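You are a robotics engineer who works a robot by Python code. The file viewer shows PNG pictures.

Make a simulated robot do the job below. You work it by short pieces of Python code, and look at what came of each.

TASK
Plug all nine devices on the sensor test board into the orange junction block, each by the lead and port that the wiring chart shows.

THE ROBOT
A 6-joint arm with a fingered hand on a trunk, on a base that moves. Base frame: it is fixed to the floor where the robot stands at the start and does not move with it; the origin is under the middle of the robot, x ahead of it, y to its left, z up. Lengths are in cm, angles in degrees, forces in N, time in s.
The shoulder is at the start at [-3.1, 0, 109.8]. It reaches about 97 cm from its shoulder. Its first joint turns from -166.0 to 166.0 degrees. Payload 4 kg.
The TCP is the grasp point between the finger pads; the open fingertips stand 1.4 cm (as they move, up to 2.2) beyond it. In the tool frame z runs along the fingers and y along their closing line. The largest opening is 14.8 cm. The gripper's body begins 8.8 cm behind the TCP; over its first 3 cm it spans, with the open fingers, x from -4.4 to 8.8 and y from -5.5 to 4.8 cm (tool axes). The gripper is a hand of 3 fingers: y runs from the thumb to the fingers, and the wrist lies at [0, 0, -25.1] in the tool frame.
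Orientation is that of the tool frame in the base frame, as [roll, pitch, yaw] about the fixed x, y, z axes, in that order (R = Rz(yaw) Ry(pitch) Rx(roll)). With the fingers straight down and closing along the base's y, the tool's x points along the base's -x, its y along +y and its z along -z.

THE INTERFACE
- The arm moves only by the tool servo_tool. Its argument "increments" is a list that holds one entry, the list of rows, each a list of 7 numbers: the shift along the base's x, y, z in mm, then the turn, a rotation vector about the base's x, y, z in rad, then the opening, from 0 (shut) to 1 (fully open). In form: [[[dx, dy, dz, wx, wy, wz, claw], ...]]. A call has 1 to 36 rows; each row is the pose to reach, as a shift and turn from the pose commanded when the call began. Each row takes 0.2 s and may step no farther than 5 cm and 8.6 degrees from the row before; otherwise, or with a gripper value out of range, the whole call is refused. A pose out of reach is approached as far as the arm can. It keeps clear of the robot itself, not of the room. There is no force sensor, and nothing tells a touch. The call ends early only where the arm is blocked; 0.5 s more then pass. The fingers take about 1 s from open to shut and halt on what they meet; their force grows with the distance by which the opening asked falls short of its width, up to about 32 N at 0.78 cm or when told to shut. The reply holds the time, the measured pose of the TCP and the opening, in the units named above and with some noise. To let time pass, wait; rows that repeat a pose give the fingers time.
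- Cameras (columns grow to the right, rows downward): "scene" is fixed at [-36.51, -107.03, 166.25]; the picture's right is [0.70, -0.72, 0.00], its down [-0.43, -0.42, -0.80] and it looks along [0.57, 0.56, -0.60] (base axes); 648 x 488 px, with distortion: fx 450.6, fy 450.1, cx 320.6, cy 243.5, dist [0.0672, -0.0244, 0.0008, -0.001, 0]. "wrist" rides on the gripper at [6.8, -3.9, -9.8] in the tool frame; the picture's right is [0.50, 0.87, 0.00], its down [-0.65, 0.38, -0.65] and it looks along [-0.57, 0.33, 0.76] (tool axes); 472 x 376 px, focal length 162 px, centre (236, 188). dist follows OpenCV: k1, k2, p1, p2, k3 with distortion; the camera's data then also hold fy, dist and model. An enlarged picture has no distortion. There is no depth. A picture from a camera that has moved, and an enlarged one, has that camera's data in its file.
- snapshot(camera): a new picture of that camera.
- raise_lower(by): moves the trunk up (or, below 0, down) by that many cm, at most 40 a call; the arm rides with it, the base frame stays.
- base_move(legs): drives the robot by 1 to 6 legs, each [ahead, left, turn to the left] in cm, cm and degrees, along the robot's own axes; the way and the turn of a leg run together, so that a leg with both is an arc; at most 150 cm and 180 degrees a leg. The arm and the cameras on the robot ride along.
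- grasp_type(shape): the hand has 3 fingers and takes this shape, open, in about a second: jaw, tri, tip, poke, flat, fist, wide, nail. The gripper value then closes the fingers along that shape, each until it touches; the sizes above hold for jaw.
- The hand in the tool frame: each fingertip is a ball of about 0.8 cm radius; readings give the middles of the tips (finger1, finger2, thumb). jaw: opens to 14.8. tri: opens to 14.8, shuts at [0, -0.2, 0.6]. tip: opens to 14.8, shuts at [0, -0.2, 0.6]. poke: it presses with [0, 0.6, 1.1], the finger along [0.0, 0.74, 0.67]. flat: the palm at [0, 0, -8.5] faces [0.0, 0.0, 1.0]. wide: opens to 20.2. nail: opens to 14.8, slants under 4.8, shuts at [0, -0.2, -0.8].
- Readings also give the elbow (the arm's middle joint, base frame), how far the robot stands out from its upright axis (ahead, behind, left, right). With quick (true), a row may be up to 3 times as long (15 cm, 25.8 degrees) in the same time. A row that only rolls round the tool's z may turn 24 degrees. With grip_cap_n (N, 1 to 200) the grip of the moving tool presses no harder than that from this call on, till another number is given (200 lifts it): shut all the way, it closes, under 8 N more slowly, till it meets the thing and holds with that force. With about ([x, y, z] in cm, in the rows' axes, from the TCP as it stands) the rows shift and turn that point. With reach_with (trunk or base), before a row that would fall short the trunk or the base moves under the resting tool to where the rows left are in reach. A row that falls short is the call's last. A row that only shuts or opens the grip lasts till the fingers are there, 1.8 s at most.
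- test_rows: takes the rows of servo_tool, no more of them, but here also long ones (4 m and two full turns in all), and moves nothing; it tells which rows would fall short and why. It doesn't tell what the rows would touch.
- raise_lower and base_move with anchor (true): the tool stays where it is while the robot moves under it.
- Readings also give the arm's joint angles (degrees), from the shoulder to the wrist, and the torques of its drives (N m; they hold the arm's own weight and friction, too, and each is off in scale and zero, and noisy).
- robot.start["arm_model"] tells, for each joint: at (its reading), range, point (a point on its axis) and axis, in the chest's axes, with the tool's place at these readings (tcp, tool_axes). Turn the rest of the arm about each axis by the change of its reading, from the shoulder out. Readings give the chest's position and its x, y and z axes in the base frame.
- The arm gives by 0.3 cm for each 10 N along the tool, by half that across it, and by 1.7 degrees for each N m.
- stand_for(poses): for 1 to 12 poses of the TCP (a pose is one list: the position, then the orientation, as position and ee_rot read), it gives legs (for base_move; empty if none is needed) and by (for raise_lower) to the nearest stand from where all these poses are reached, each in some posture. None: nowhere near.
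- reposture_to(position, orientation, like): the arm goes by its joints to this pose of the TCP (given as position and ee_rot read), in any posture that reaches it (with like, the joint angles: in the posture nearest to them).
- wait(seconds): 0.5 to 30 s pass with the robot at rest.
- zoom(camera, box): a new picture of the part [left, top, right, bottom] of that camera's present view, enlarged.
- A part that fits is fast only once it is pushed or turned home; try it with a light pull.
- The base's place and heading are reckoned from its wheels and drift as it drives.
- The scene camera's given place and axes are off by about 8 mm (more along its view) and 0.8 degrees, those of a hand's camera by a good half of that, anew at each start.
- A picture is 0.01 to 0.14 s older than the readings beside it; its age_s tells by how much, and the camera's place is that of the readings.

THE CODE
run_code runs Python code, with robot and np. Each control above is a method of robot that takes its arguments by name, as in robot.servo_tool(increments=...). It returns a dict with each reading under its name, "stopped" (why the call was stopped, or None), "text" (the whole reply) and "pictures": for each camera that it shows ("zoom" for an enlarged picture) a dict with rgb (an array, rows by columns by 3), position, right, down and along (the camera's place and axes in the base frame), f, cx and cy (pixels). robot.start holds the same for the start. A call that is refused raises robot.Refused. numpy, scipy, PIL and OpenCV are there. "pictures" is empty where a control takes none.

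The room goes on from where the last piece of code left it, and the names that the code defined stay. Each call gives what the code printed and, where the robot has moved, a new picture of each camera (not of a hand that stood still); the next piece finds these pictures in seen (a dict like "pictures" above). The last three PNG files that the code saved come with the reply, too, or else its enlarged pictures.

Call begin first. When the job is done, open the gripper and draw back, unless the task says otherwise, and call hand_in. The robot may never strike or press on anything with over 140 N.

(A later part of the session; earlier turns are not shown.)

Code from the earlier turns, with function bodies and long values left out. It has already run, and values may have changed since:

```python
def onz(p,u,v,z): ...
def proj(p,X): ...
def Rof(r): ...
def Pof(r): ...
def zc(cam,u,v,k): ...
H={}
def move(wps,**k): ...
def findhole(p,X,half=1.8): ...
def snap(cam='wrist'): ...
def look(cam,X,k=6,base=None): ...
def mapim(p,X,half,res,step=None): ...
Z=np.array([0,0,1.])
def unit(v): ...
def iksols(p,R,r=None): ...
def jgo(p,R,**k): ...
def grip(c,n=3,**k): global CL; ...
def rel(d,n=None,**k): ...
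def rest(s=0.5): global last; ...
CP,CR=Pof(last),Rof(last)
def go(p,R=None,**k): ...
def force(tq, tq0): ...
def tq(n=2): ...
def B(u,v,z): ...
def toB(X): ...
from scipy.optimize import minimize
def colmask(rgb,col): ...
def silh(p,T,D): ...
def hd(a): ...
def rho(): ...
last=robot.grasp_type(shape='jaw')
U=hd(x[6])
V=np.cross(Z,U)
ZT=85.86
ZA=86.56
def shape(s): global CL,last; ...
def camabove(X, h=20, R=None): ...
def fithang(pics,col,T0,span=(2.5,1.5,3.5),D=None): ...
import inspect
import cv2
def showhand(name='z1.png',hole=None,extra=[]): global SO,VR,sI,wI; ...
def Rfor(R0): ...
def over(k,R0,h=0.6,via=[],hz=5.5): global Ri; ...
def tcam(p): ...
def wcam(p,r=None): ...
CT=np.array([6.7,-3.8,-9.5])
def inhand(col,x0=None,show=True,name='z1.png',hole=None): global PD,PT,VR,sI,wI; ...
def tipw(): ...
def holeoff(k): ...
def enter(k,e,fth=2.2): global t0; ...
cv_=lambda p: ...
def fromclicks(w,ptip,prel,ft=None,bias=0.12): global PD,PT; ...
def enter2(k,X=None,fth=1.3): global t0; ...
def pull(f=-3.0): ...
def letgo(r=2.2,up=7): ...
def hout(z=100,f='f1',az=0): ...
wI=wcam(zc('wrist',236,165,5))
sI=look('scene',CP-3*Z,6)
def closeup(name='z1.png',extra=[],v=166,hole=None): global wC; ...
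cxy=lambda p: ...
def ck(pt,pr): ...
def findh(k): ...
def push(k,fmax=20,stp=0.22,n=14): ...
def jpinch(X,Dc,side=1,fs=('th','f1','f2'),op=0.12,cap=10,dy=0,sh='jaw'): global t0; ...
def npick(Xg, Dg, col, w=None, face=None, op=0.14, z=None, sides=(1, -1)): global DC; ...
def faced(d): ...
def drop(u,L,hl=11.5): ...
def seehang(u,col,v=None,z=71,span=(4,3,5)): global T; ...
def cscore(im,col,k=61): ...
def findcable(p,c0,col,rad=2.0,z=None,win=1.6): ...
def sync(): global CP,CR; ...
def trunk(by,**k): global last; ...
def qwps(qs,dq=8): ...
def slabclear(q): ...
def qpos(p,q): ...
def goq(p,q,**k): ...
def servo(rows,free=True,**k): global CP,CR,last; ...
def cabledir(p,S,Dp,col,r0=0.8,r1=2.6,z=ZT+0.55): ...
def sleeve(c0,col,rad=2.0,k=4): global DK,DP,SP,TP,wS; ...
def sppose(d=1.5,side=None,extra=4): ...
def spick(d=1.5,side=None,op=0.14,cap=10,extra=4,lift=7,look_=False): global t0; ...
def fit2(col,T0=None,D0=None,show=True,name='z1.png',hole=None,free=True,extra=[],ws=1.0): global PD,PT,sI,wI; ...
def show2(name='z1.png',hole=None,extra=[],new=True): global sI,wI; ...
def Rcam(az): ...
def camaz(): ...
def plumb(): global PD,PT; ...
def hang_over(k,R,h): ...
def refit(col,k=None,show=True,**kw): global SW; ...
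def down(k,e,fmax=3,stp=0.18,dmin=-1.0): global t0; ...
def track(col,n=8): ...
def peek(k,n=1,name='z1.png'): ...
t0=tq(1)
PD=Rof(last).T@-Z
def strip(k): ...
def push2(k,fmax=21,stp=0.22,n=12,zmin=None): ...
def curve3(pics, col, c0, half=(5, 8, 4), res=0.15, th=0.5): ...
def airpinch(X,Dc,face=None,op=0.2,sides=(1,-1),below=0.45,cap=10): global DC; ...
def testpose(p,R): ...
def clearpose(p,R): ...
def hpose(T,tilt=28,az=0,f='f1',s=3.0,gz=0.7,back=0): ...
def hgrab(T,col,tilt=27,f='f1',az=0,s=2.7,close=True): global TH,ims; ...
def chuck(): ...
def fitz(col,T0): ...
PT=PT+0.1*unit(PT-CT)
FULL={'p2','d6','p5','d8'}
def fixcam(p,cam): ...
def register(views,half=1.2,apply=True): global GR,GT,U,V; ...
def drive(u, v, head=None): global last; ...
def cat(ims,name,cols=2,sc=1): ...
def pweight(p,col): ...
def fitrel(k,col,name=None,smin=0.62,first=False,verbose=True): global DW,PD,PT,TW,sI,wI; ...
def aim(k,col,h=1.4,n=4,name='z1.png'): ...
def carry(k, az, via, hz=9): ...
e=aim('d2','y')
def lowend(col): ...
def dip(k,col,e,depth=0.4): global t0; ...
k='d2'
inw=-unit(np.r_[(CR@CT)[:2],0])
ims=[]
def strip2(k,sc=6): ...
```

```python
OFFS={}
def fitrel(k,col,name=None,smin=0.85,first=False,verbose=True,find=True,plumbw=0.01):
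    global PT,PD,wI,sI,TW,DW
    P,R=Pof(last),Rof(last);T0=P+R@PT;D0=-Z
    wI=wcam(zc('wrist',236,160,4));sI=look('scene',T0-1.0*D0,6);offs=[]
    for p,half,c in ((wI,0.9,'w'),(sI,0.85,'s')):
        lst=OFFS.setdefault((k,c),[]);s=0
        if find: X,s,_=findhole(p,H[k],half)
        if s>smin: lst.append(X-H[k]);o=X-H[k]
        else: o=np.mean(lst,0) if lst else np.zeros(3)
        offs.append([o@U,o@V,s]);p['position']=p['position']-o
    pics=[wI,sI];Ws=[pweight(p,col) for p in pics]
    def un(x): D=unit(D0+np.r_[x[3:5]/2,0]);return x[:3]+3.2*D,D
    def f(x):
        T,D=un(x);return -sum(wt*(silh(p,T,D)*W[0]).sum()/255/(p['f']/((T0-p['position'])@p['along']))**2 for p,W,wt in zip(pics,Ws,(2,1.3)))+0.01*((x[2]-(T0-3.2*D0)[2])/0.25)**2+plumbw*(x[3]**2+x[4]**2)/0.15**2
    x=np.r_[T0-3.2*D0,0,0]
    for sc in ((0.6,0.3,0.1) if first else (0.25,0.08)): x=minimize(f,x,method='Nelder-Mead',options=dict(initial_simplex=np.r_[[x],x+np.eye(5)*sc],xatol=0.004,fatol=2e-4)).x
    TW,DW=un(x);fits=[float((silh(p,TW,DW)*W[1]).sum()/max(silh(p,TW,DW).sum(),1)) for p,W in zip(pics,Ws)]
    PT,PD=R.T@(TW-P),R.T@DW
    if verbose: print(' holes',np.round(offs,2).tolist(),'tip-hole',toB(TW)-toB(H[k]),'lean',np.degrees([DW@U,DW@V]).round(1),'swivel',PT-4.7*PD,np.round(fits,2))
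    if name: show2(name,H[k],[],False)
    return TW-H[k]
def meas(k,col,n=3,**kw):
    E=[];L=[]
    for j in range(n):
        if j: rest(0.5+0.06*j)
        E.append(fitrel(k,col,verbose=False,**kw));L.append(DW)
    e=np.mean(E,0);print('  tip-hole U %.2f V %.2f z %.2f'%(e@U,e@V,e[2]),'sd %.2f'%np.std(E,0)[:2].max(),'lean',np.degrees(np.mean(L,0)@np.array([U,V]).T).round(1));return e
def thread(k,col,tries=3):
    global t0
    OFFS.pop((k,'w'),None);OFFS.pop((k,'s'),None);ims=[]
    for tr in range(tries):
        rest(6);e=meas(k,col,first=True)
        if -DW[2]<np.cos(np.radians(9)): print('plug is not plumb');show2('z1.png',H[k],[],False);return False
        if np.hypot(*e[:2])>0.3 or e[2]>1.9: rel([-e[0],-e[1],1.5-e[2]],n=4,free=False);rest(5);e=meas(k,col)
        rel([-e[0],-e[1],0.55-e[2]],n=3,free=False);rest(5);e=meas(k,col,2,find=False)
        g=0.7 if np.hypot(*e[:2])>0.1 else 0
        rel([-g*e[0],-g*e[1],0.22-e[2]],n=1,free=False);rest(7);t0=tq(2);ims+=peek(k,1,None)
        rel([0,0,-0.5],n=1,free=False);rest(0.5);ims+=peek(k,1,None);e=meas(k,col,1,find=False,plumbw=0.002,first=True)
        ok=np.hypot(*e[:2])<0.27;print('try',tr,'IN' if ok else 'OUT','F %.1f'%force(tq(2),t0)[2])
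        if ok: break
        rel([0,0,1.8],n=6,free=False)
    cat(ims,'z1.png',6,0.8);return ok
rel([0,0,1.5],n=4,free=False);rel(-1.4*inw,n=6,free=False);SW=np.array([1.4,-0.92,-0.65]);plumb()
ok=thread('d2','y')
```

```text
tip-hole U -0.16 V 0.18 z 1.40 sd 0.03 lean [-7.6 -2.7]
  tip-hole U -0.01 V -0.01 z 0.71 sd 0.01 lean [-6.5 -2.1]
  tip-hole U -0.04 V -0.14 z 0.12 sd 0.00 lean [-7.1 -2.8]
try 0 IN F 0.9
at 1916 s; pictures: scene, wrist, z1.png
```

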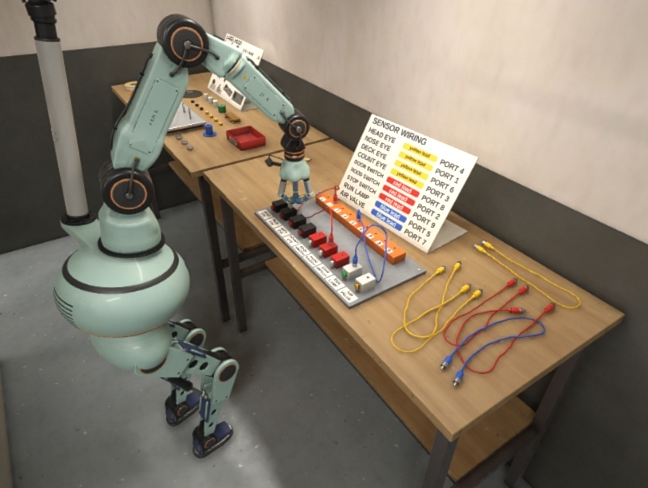

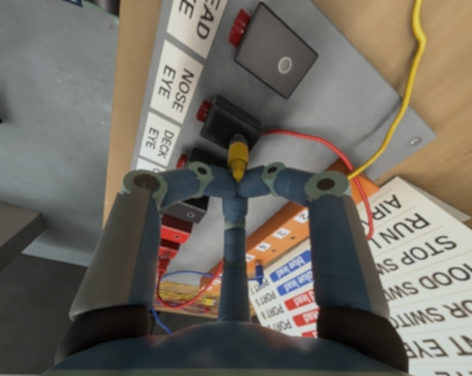

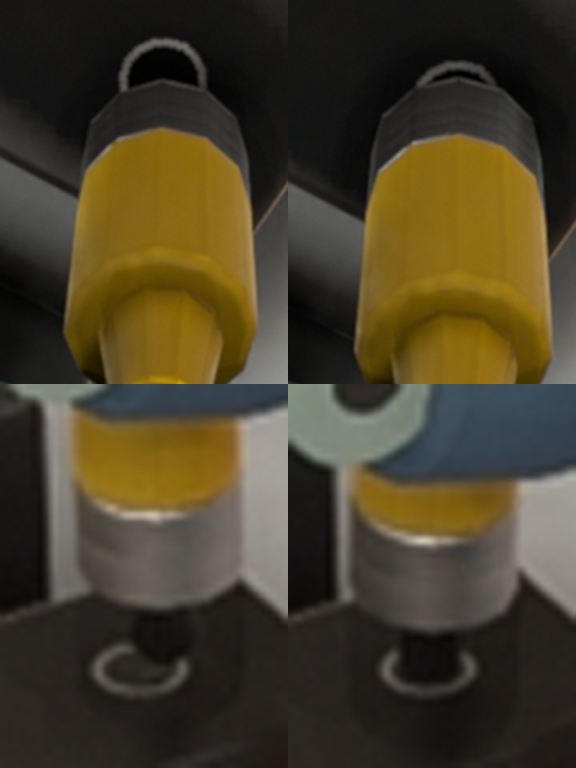

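```python
def partial(k,fmax=6.5,n=10,drift=0.035):
    out=unit(np.r_[(CR@CT)[:2],0]);ims=[];log=[];best=0
    for i in range(n):
        rel(-0.2*Z+drift*out,free=False);F=force(tq(2),t0);log.append('%.2f/%.1f'%(Pof(last)[2]-H[k][2],F[2]));ims.append(strip(k))
        if F[2]>fmax or F[2]<best-1.2: break
        best=max(best,F[2])
    print('partial',' '.join(log),rho());return ims,F
ims,F=partial('d2');cat([np.clip(i*1.4,0,255).astype(np.uint8) for i in ims]+[cv2.resize(zc('wrist',236,170,5)['rgb'][:,120:352],(224,350))],'z1.png',8)
```

```text
partial 3.46/1.6 3.13/2.8 2.93/2.1 3.03/2.6 2.62/3.8 2.65/5.3 2.36/6.3 2.30/9.7 [0.88 0.88 0.73]
at 1926 s; pictures: scene, wrist, z1.png
```

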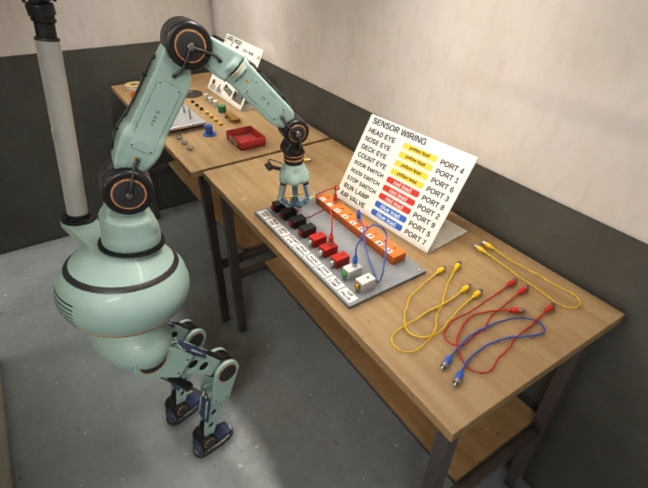

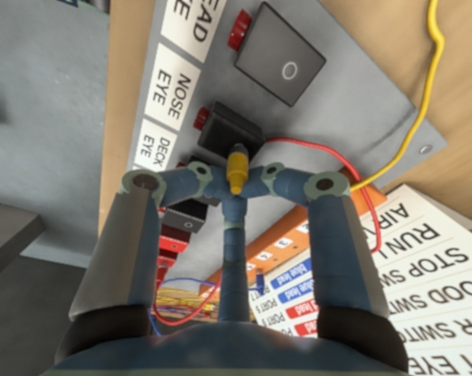

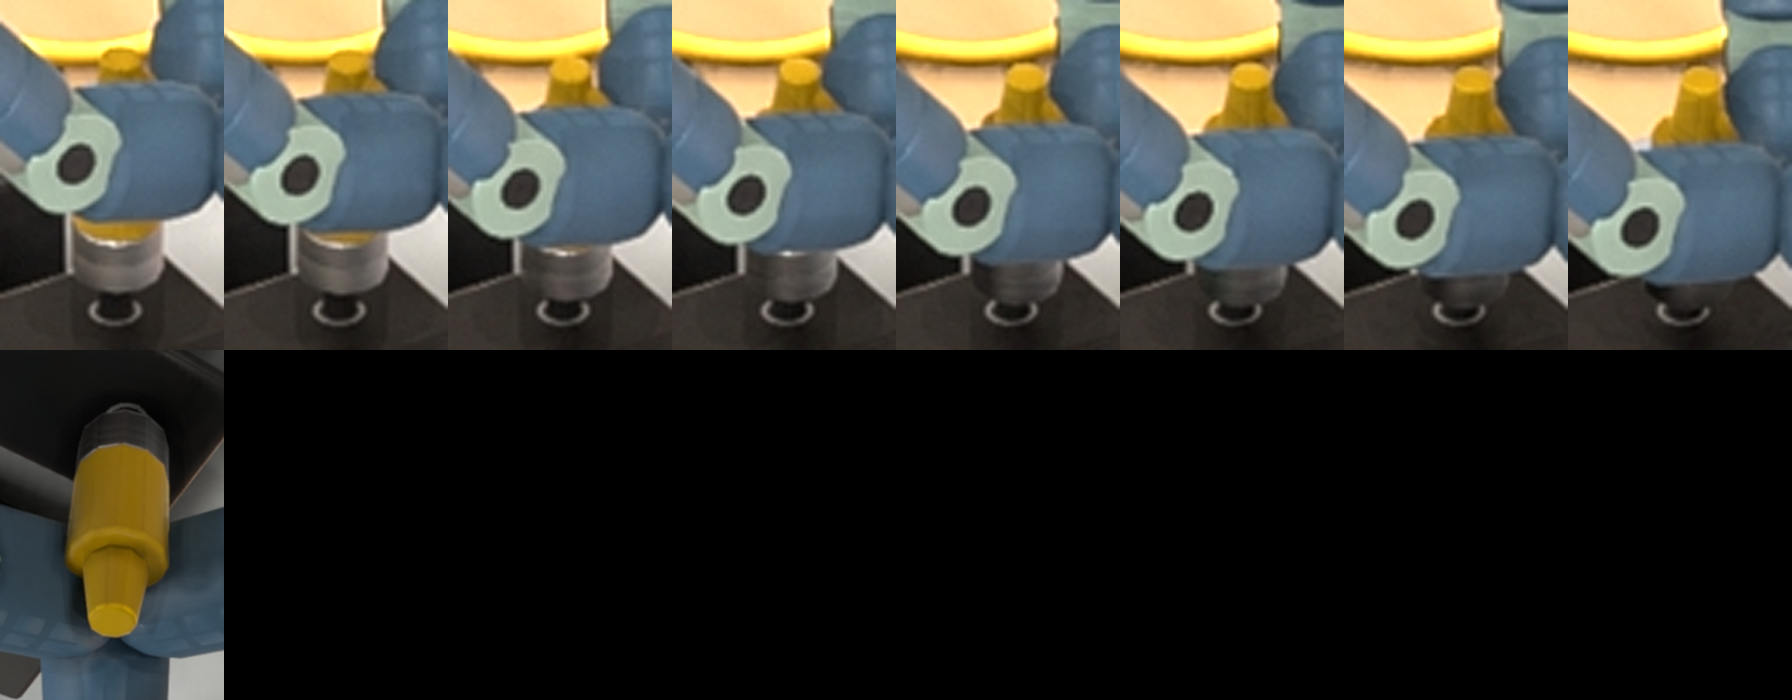

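```python
def rechuck(k):
    rel([0,0,0.55],n=2,free=False);grip(0.165,n=3)
    o=np.mean(OFFS[(k,'w')],0) if OFFS.get((k,'w')) else 0
    Pc=H[k]+o+(4.5-0.45-0.8)*Z;go(Pc,step=0.3,free=False);rest();e=Pc-Pof(last)
    if np.hypot(*e[:2])>0.15: rel(0.7*e,free=False)
    w=zc('wrist',236,185,4)['rgb'];s=strip(k);return [cv2.resize(w[:,70:402],(309,350)),s]
def home(k):
    grip(0.09,n=2);grip(0,n=3,grip_cap_n=7);grip(0,n=2,grip_cap_n=12);print('chuck',rho())
    return push2(k,zmin=2.0)
ims=rechuck('d2');cat(ims,'z1.png',2,1.6)
```

```text
at 1930 s; pictures: scene, wrist, z1.png
```

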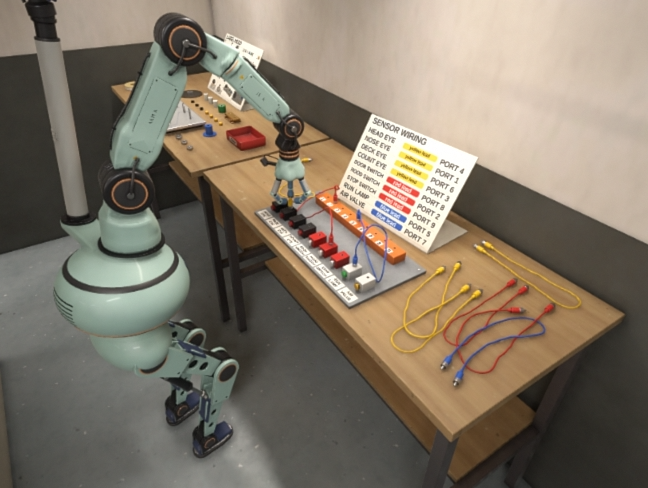

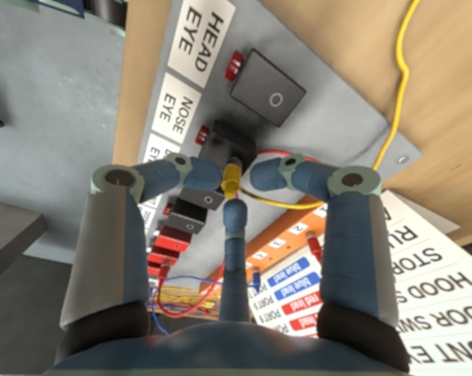

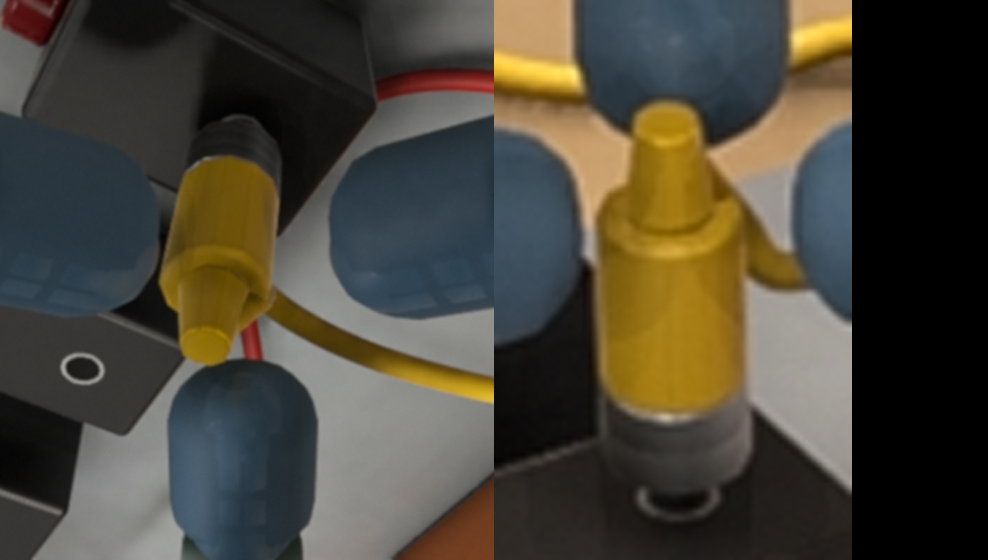

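```python
ims,z,F=home('d2');cat([np.clip(i*1.4,0,255).astype(np.uint8) for i in ims]+[cv2.resize(zc('wrist',236,185,5)['rgb'][:,120:352],(224,350))],'z1.png',8)
```

```text
chuck [1.29 1.19 1.09]
push2 3.29/9.2 3.18/11.6 3.11/15.6 2.74/12.5 2.72/16.9 2.72/21.5 [-2.11 -0.32 21.48] [1.25 1.29 1.05]
at 1944 s; pictures: scene, wrist, z1.png
```

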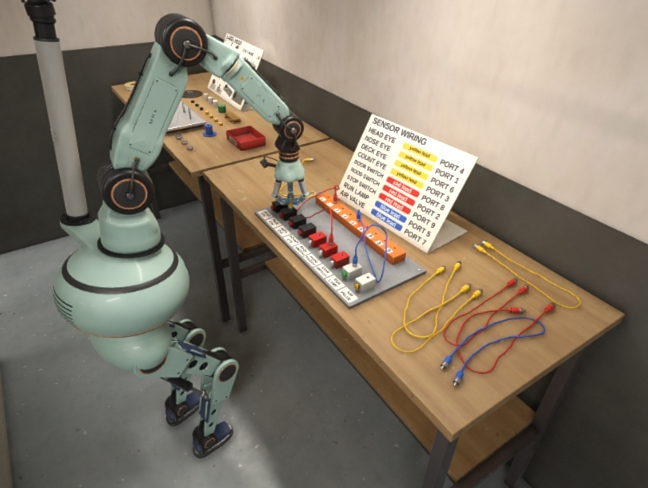

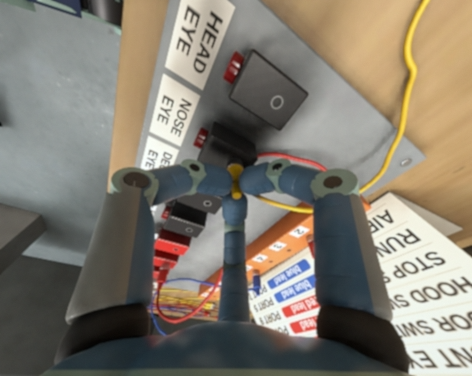

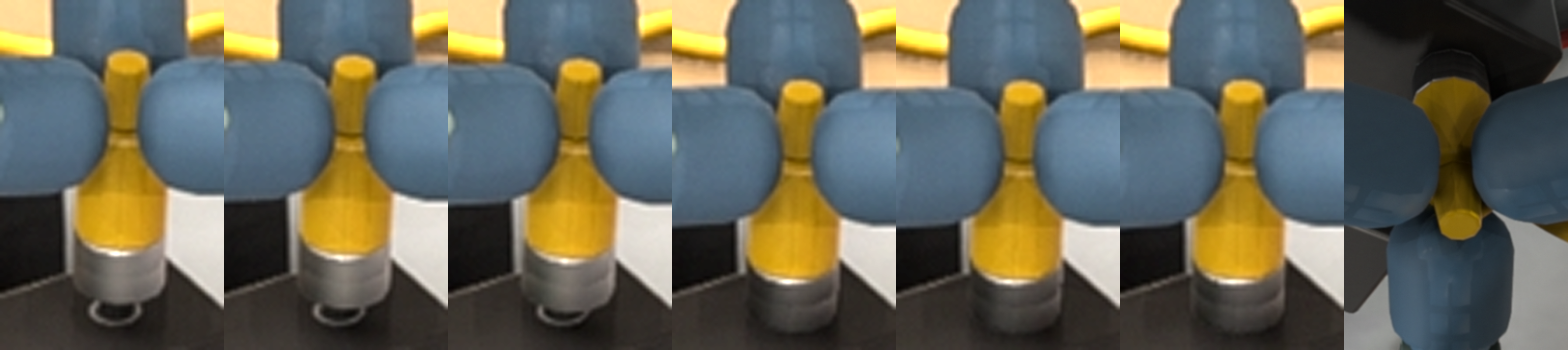

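```python
ok=pull();letgo(2.8,8);FULL.add('d2');print(force(tq(2),t0))
go(B(-3,-8,106));shape('jaw');jgo(B(-1,-7,104),Rcam(125),claw=1.0);rest()
w=wcam(look('wrist',B(1,-3,92),2));s=look('scene',B(1,-4,92),5)
C3=curve3([w,s],'r',B(0,-3,93),half=(7,9,6),res=0.15);print(np.array([toB(x) for x in C3]).round(1).tolist())
cat([cv2.resize(w['rgb'],None,fx=1.8,fy=1.8),cv2.resize(s['rgb'],None,fx=1.4,fy=1.4)],'z1.png')
```

```text
pull 92.74/11.0 92.78/3.5 92.79/-1.1 92.83/-3.8 FAST
[-0.54  0.13  2.57]
[[-3.5, -7.0, 88.6], [-3.6, -5.7, 89.1], [-3.6, -4.7, 89.4], [-3.4, -4.0, 89.8], [-3.1, -8.3, 88.3], [-2.9, -2.8, 89.8], [-2.8, -2.6, 87.6], [-2.8, -1.4, 90.5], [-2.8, -2.8, 88.6], [-2.6, -1.7, 89.5], [-2.7, -0.6, 89.4], [-2.5, -0.3, 90.4], [-2.6, -9.3, 88.0], [-2.4, -2.3, 90.7], [-2.7, 0.4, 88.8], [-2.5, -1.6, 87.3], [-2.4, -1.5, 88.1], [-2.2, -0.7, 87.3], [-2.3, 0.3, 87.2], [-2.4, 1.1, 87.7], [-2.6, 1.7, 87.1], [-2.2, -10.3, 87.8], [-2.0, -1.0, 91.2], [-1.9, -1.2, 90.0], [-1.7, -2.4, 90.1], [-1.7, -2.2, 91.2], [-1.8, -0.0, 89.4], [-1.5, -3.3, 90.8], [-1.5, -0.2, 90.3], [-1.5, -0.1, 87.5], [-1.5, 0.7, 88.4], [-1.5, 1.1, 87.3], [-1.6, -11.1, 87.7], [-1.4, -1.4, 87.7], [-1.5, -0.2, 91.8], [-1.4, 0.7, 89.8], [-1.2, -2.6, 88.9], [-1.2, 1.4, 87.9], [-1.3, -1.5, 90.5], [-1.2, -1.5, 91.9], [-1.0, -0.8, 87.2], [-1.0, 2.0, 87.2], [-1.0, -3.1, 90.0], [-0.8, -3.7, 91.4], [-0.8, -2.1, 87.9], [-0.9, -0.5, 89.9], [-0.7, -1.0, 90.9], [-0.9, -0.5, 88.0], [-0.8, 0.2, 88.7], [-0.9, 0.4, 87.4], [-1.0, 0.6, 92.3], [-0.9, 1.4, 89.2], [-0.6, -1.9, 87.2], [-1.0, 0.4, 90.3], [-0.7, 2.0, 88.3], [-0.5, 0.7, 87.9], [-0.5, 2.5, 87.6], [-0.5, -1.9, 92.4], [-0.5, 1.4, 92.6], [-0.2, -3.6, 91.0], [-0.3, -2.7, 88.9], [-0.5, 1.6, 87.3], [-0.1, -4.0, 92.0], [-0.2, -1.3, 91.2], [-0.1, -0.3, 89.4], [-0.2, 2.8, 89.1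], [0.1, -2.1, 87.6], [-0.0, -0.9, 90.4], [-0.0, 3.3, 88.0], [0.0, 3.6, 87.2], [0.3, -3.0, 89.6], [0.1, 0.2, 88.4], [0.0, 1.9, 93.0], [0.1, 2.9, 90.3], [0.5, -3.8, 91.6], [0.4, 2.6, 92.4], [0.2, 2.7, 91.3], [0.2, 3.4, 89.2], [0.7, -2.5, 88.4], [0.4, 4.1, 87.0], [0.9, -4.4, 92.7], [0.9, -2.0, 87.2], [0.5, -0.3, 89.4], [0.7, 0.0, 88.7], [1.0, 2.0, 93.7], [1.1, -2.8, 89.3], [1.3, -4.1, 92.1], [1.1, 2.9, 92.6], [1.5, -2.2, 87.7], [1.5, -4.5, 93.3], [1.7, -3.7, 90.4], [1.5, -1.9, 94.0], [1.9, -3.2, 89.9], [1.7, 1.5, 94.1], [1.7, 2.3, 93.2], [2.0, -2.7, 88.7], [2.0, -4.2, 92.7], [2.1, -1.3, 92.2], [2.0, -1.4, 94.3], [2.1, -2.3, 94.4], [2.2, -2.1, 87.3], [2.2, -11.9, 91.7], [2.3, -4.8, 94.1], [2.4, -0.7, 91.4], [2.4, -3.3, 90.3], [2.4, -2.9, 89.1], [2.6, -2.5, 87.8], [2.6, -1.8, 92.8], [2.5, 1.0, 94.5], [2.6, -1.8, 94.7], [2.7, -0.1, 90.6], [2.6, 1.7, 93.7], [2.6, -11.5, 92.6], [3.0, 0.4, 90.0], [3.0, -4.5, 93.3], [3.0, -3.0, 89.6], [3.1, -2.5, 88.4], [2.9, -1.3, 92.1], [3.1, -0.9, 91.2], [3.1, 0.2, 91.5], [3.2, -3.5, 91.0], [3.1, -2.0, 95.1], [3.1, -2.2, 87.3], [3.2, -1.3, 95.2], [3.1, 0.6, 95.2], [3.1, -11.1, 93.3], [3.3, -5.0, 94.6], [3.3, -0.3, 90.4], [3.4, 0.8, 88.8], [3.4, 0.7, 90.6], [3.3, 1.2, 94.2], [3.6, 1.5, 88.1], [3.7, -0.2, 91.2], [3.8, -0.1, 92.4], [3.7, -10.7, 94.0], [3.8, -2.2, 87.8], [3.9, -0.1, 95.9], [3.9, 0.9, 89.7], [3.9, 1.7, 89.0], [3.9, 2.0, 87.6], [3.9, -4.7, 93.8], [3.8, -3.3, 90.5], [3.9, -2.7, 89.1], [4.0, -0.8, 91.9], [3.7, -0.6, 95.3], [4.3, -3.8, 91.7], [4.2, -1.9, 87.1], [4.1, 0.2, 89.2], [4.2, -0.1, 93.3], [4.2, 0.3, 91.6], [4.2, 0.8, 88.6], [4.2, 0.8, 94.8], [4.3, 1.8, 88.3], [4.3, -10.4, 94.8], [4.4, -0.5, 92.6], [4.2, -0.1, 94.7], [4.4, 0.2, 90.7], [4.6, -0.3, 91.6], [4.5, 0.1, 96.4], [4.6, 0.2, 92.5], [4.6, 1.1, 89.2], [4.6, 1.4, 88.3], [4.6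, -11.1, 88.3], [4.7, -2.5, 88.5], [4.8, 0.6, 95.6], [4.9, -4.0, 92.1], [5.0, -2.1, 87.5], [4.7, -0.3, 93.3], [5.0, 0.8, 90.0], [5.0, 0.1, 91.3], [5.0, 1.4, 89.0], [5.1, -10.1, 95.5], [5.0, -0.1, 92.4], [5.3, -10.7, 88.7], [5.4, 0.6, 89.8], [5.4, 1.0, 89.0], [5.9, -2.4, 88.3], [5.6, 1.0, 89.9], [5.9, -10.0, 96.2], [5.9, -2.9, 89.5], [5.7, 0.6, 90.6], [6.1, -10.3, 89.3], [6.6, -2.5, 88.7], [6.7, -2.1, 87.6], [6.7, -9.9, 90.1]]
at 1962 s; pictures: scene, wrist, z1.png
```

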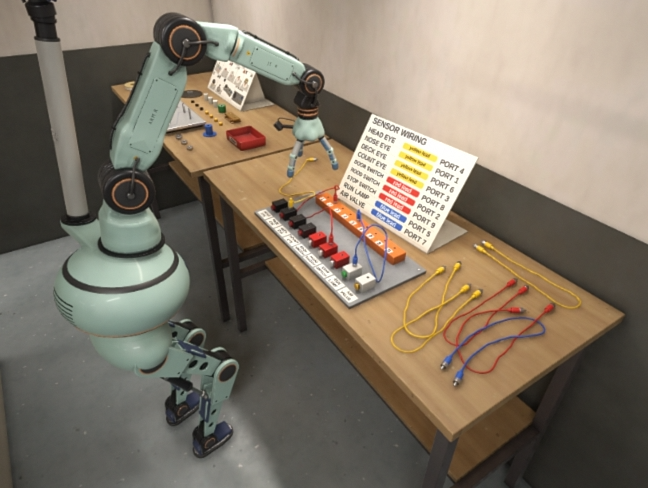

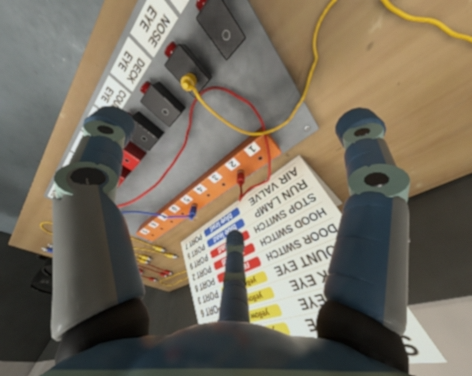

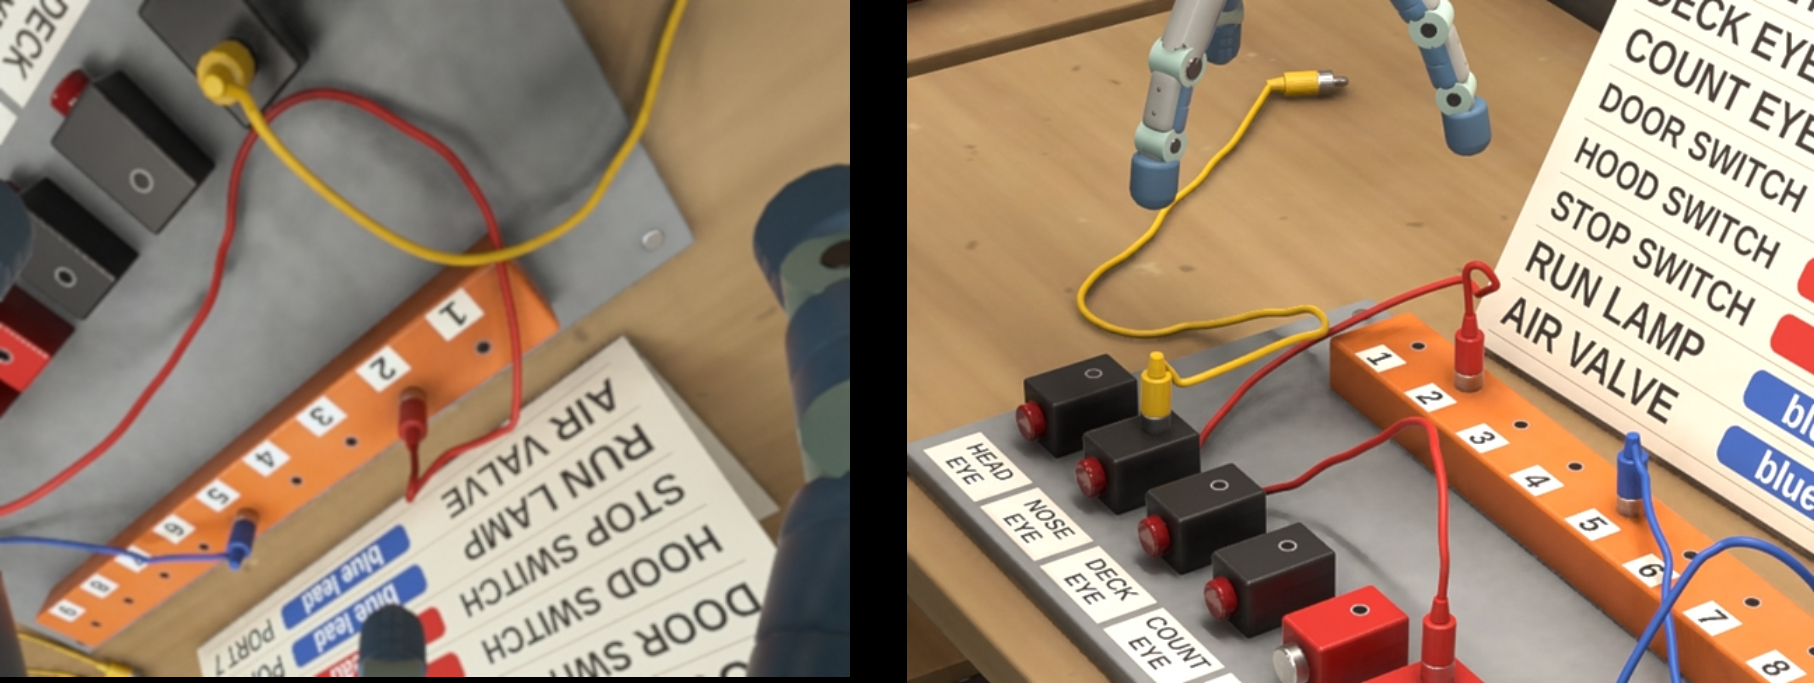

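```python
R=Rcam(107+60);jgo(B(0.7,-1.2,101),R,claw=0.0);go(B(0.5,-1.0,95),step=1.5);go(B(0.3,-0.8,92.2),step=0.6);t0=tq(2)
go(B(-2.5,0.8,92.0),step=0.6,free=False);print(force(tq(1),t0));go(B(-4.6,1.6,91.2),step=0.6,free=False);print(force(tq(1),t0))
go(B(-3.5,0.5,93),step=0.7);go(B(-3,-1,101));jgo(B(-1,-7,104),Rcam(125),claw=1.0);rest()
w=wcam(look('wrist',B(1,-3,92),2));s=look('scene',B(1,-4,92),5)
cat([cv2.resize(w['rgb'],None,fx=1.8,fy=1.8),cv2.resize(s['rgb'],None,fx=1.4,fy=1.4)],'z1.png')
```

```text
[ 0.04 -0.47 -0.78]
[-0.99 -0.93 -1.37]
at 1978 s; pictures: scene, wrist, z1.png
```

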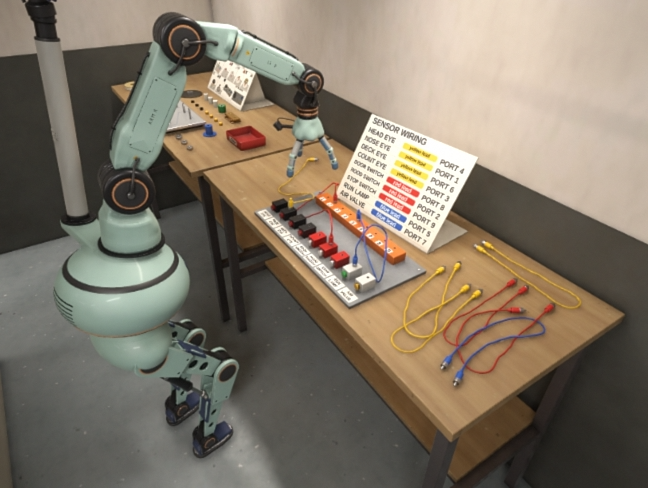

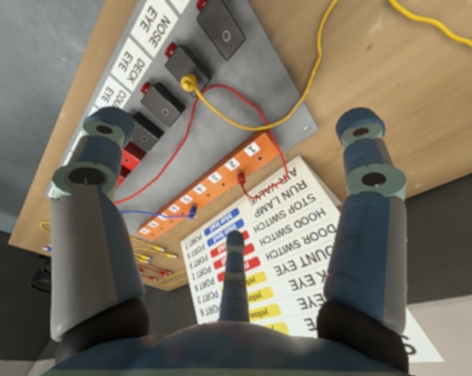

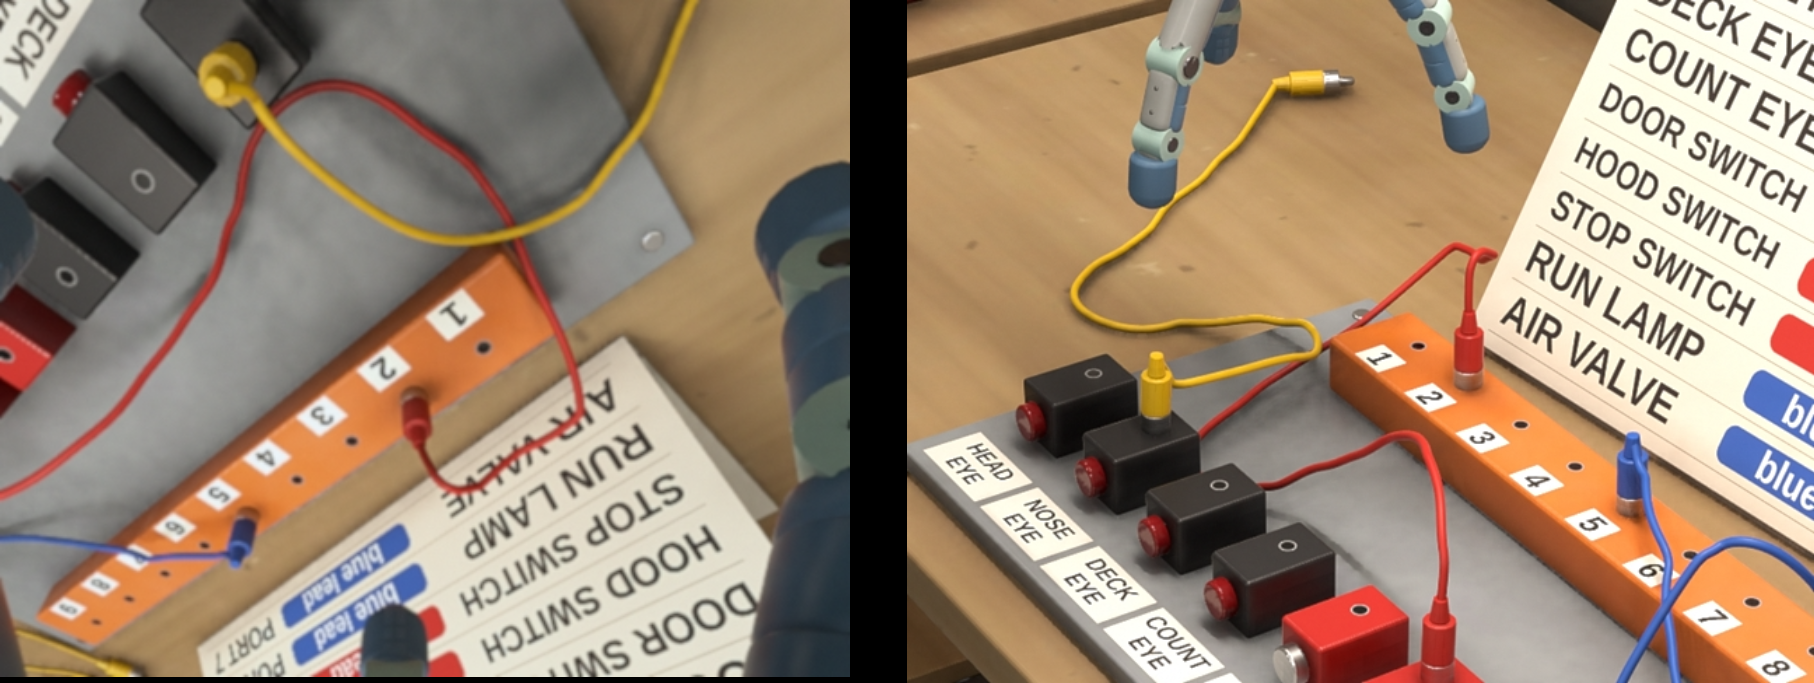

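```python
def survey(c0,h=15,az=None):
    # camera nearly above the point, fingers wide
    az=np.degrees(np.arctan2(-V[1],-V[0])) if az is None else az;R=Rcam(az);P=np.r_[c0[:2],ZT+h]+1.0*hd(np.radians(az+180))
    jgo(P,R,claw=1.0 if last['shape']=='jaw' else 0.6);rest()
survey([71.5,17],az=170);im0=sleeve([72,17.3],'y',3.0,4)
P,R,ff=sppose();print(iksols(P,R),ff)
spick(1.45,lift=8)
w=zc('wrist',236,165,3.5);cat([im0,w['rgb']],'z2.png',3)
carry('p1',107,[B(-20,-2,99),B(-9,-2,101)],hz=5.5)
cat([zc('wrist',236,165,2)['rgb'],look('scene',H['p1']+3*Z,5)['rgb']],'z1.png')
```

```text
plug tip [84.3  13.66 86.56] dir 27 fit 0.00 cable dir -140 score 0.39 bend -13
None f1
Traceback (most recent call last):
  File "code203", line 7, in <module>
    spick(1.45,lift=8)
    ~~~~~^^^^^^^^^^^^^
  File "code158", line 8, in spick
    P,R,ff=sppose(d,side,extra);assert iksols(P,R) is not None,'no ik'
                                       ^^^^^^^^^^^^^^^^^^^^^^^
AssertionError: no ik
at 1982 s; pictures: scene, wrist, 3210_zoom.png
```

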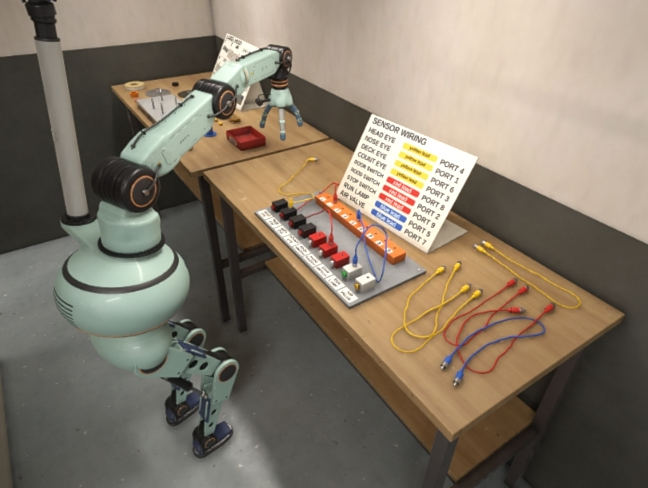

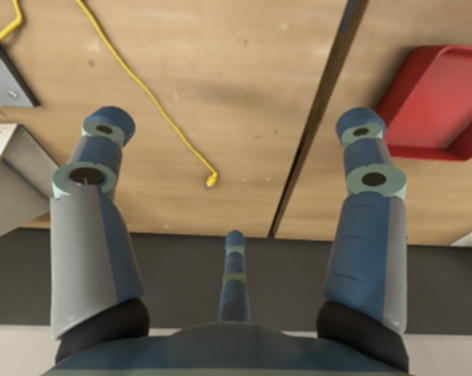

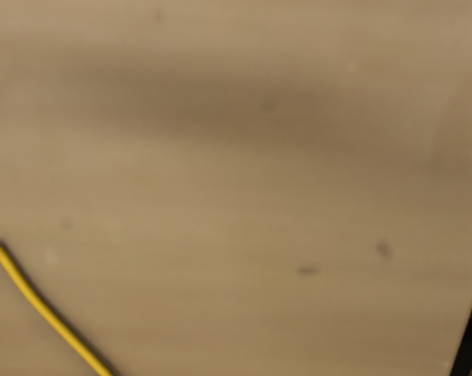

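```python
w=wcam(snap());Xp=onz(w,211,180,ZA);Xc=onz(w,140,85,ZT+0.2);print(Xp,Xc)
w2=wcam(look('wrist',Xc,3));npick(Xc,Xp-Xc,'y',w2,face=unit(Xp-Xc)*[1,1,0])
move([(CP+2*Z,CR),(B(-24,-6,93),CR),(B(-27,-15,91),CR),(B(-27,-16,87.3),CR)],step=1.5);grip(0.18,n=3);rel([0,0,6],n=4)
shape('jaw');survey(B(-26,-3,0),h=17);w=wcam(snap());cat([mapim(w,B(-22,-6,ZT+0.4),19,0.05)],'z1.png')
```

```text
[82.91 10.47 86.56] [66.86  5.26 86.06]
cable [66.74  5.54 86.06] [ 0.89  0.46 -0.  ] sd 0.12 turn -10 (np.float64(34.529119901387105), -1, 'f2')
npinch f2 z 86.00 F 4.9 [1.   0.9  0.92] 0.33
at 2005 s; pictures: scene, wrist, z1.png
```

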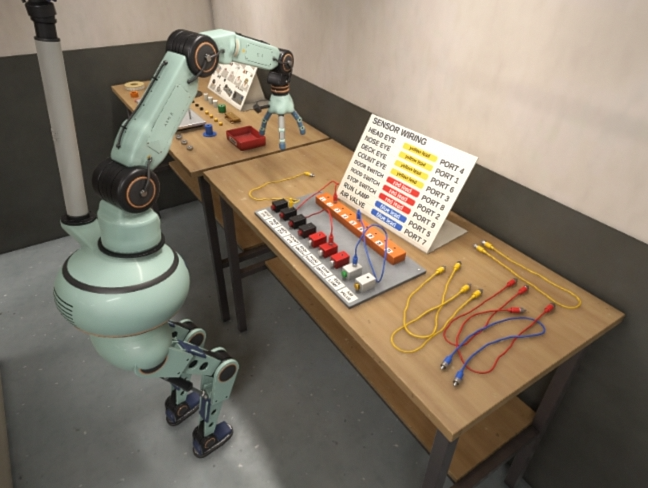

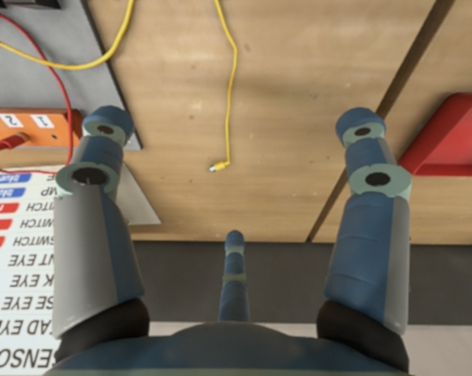

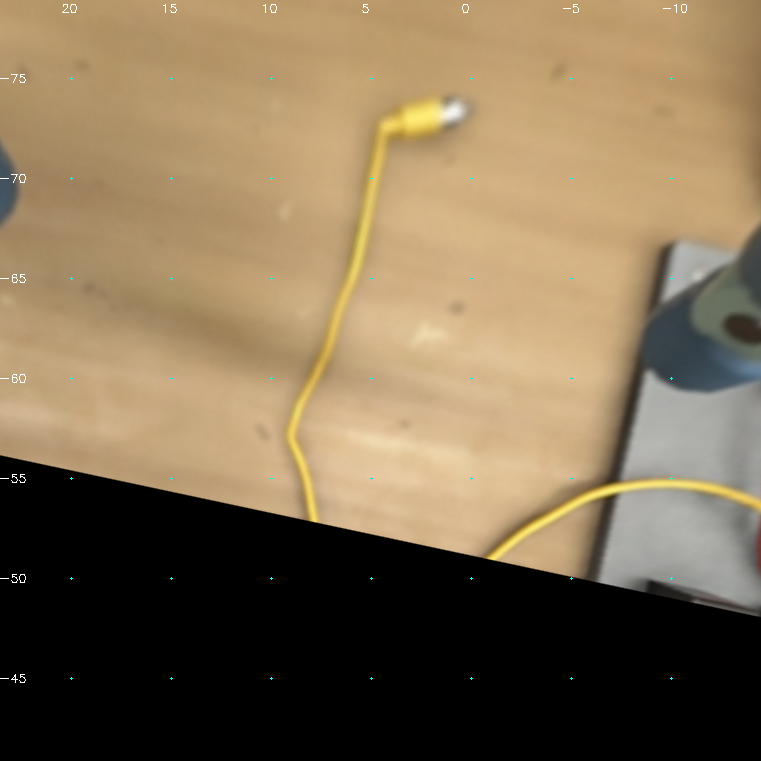

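```python
survey([72.5,3],h=14);im0=sleeve([73,2.3],'y',2.0,4)
P,R,ff=sppose(1.55,extra=-3);print(iksols(P,R),ff)
spick(1.55,extra=-3,lift=8)
w=zc('wrist',236,165,3.5)
SW=np.array([1.3,-0.75,-0.4]);carry('p1',107,[B(-17,0,99),B(-9,-2,101)],hz=5.5)
cat([im0,w['rgb'],zc('wrist',236,165,2)['rgb'],look('scene',H['p1']+3*Z,5)['rgb']],'z1.png',4)
```

```text
plug tip [73.53  0.05 86.56] dir -76 fit 0.97 cable dir 170 score 0.79 bend -66
[ -5.03  52.03   0.    57.92  -0.89  61.15 168.49] f1
spick f1 z 85.97 F 4.2 [1.19 1.09 1.01] [0.85 0.88 0.68] 0.0 [-5.2, 46.8, 0.0, 55.3, -1.1, 69.2, 168.6]
over p1 turned 150 [19.4, 33.5, 0.0, 77.6, 3.3, 60.5, -8.3] [0.85 0.69 0.68]
at 2039 s; pictures: scene, wrist, z1.png
```

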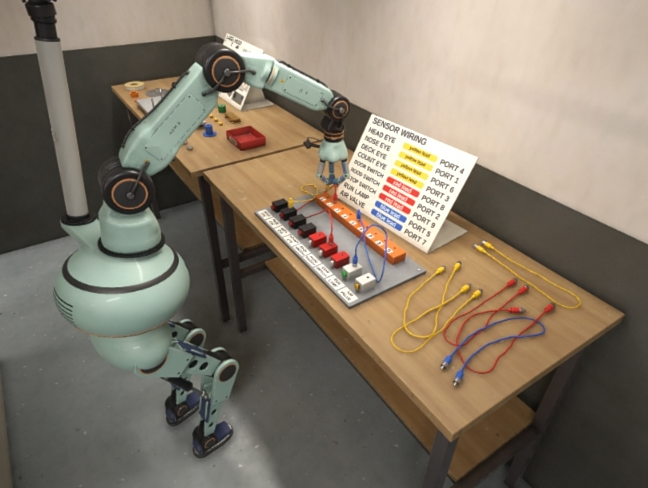

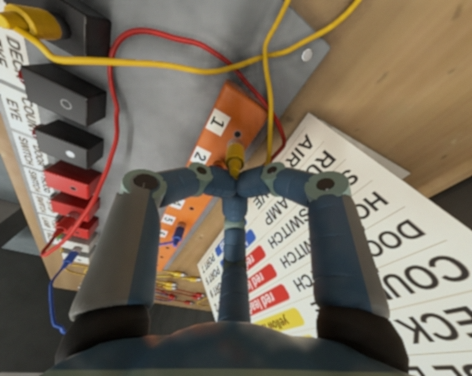

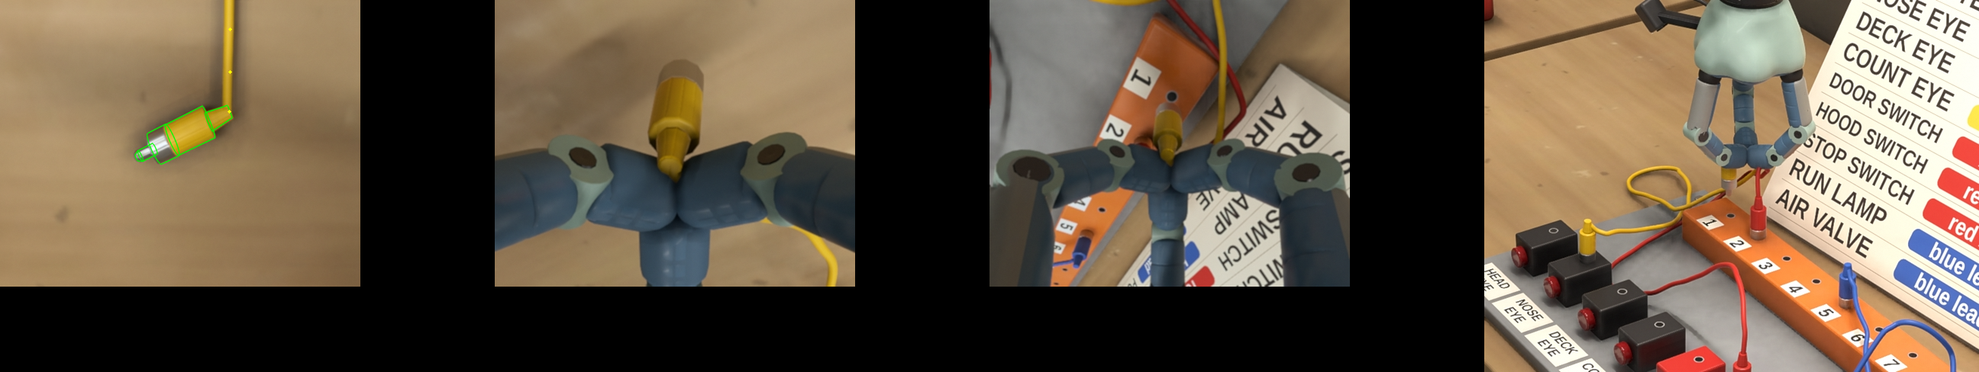

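```python
src=inspect.getsource(fitrel).replace("plumbw=0.01","plumbw=0.05");exec(src)
k='p1';ok=thread(k,'y');show2('z2.png',H[k],[],False);
```

```text
tip-hole U -0.13 V -0.31 z 2.11 sd 0.01 lean [-1.8 -1.1]
  tip-hole U 0.06 V 0.02 z 1.47 sd 0.01 lean [-1.9 -1.5]
  tip-hole U -0.12 V -0.03 z 0.44 sd 0.00 lean [-2.8 -1.6]
  tip-hole U -0.47 V -0.12 z -0.09 sd 0.00 lean [-11.5  -6. ]
try 0 OUT F 0.5
  tip-hole U 0.07 V 0.01 z 1.64 sd 0.01 lean [-1.7 -1.2]
  tip-hole U -0.11 V 0.20 z 0.46 sd 0.00 lean [-2.4 -1.6]
  tip-hole U -1.50 V -0.83 z -0.02 sd 0.00 lean [-25.6 -12.4]
try 1 OUT F 0.2
  tip-hole U -0.06 V -0.14 z 1.64 sd 0.05 lean [-2.1 -2. ]
  tip-hole U -0.06 V 0.05 z 0.55 sd 0.01 lean [-2.4 -2. ]
  tip-hole U -0.40 V -0.12 z -0.14 sd 0.00 lean [-10.5  -6.8]
try 2 OUT F 1.4
at 2126 s; pictures: scene, wrist, z1.png, z2.png
```

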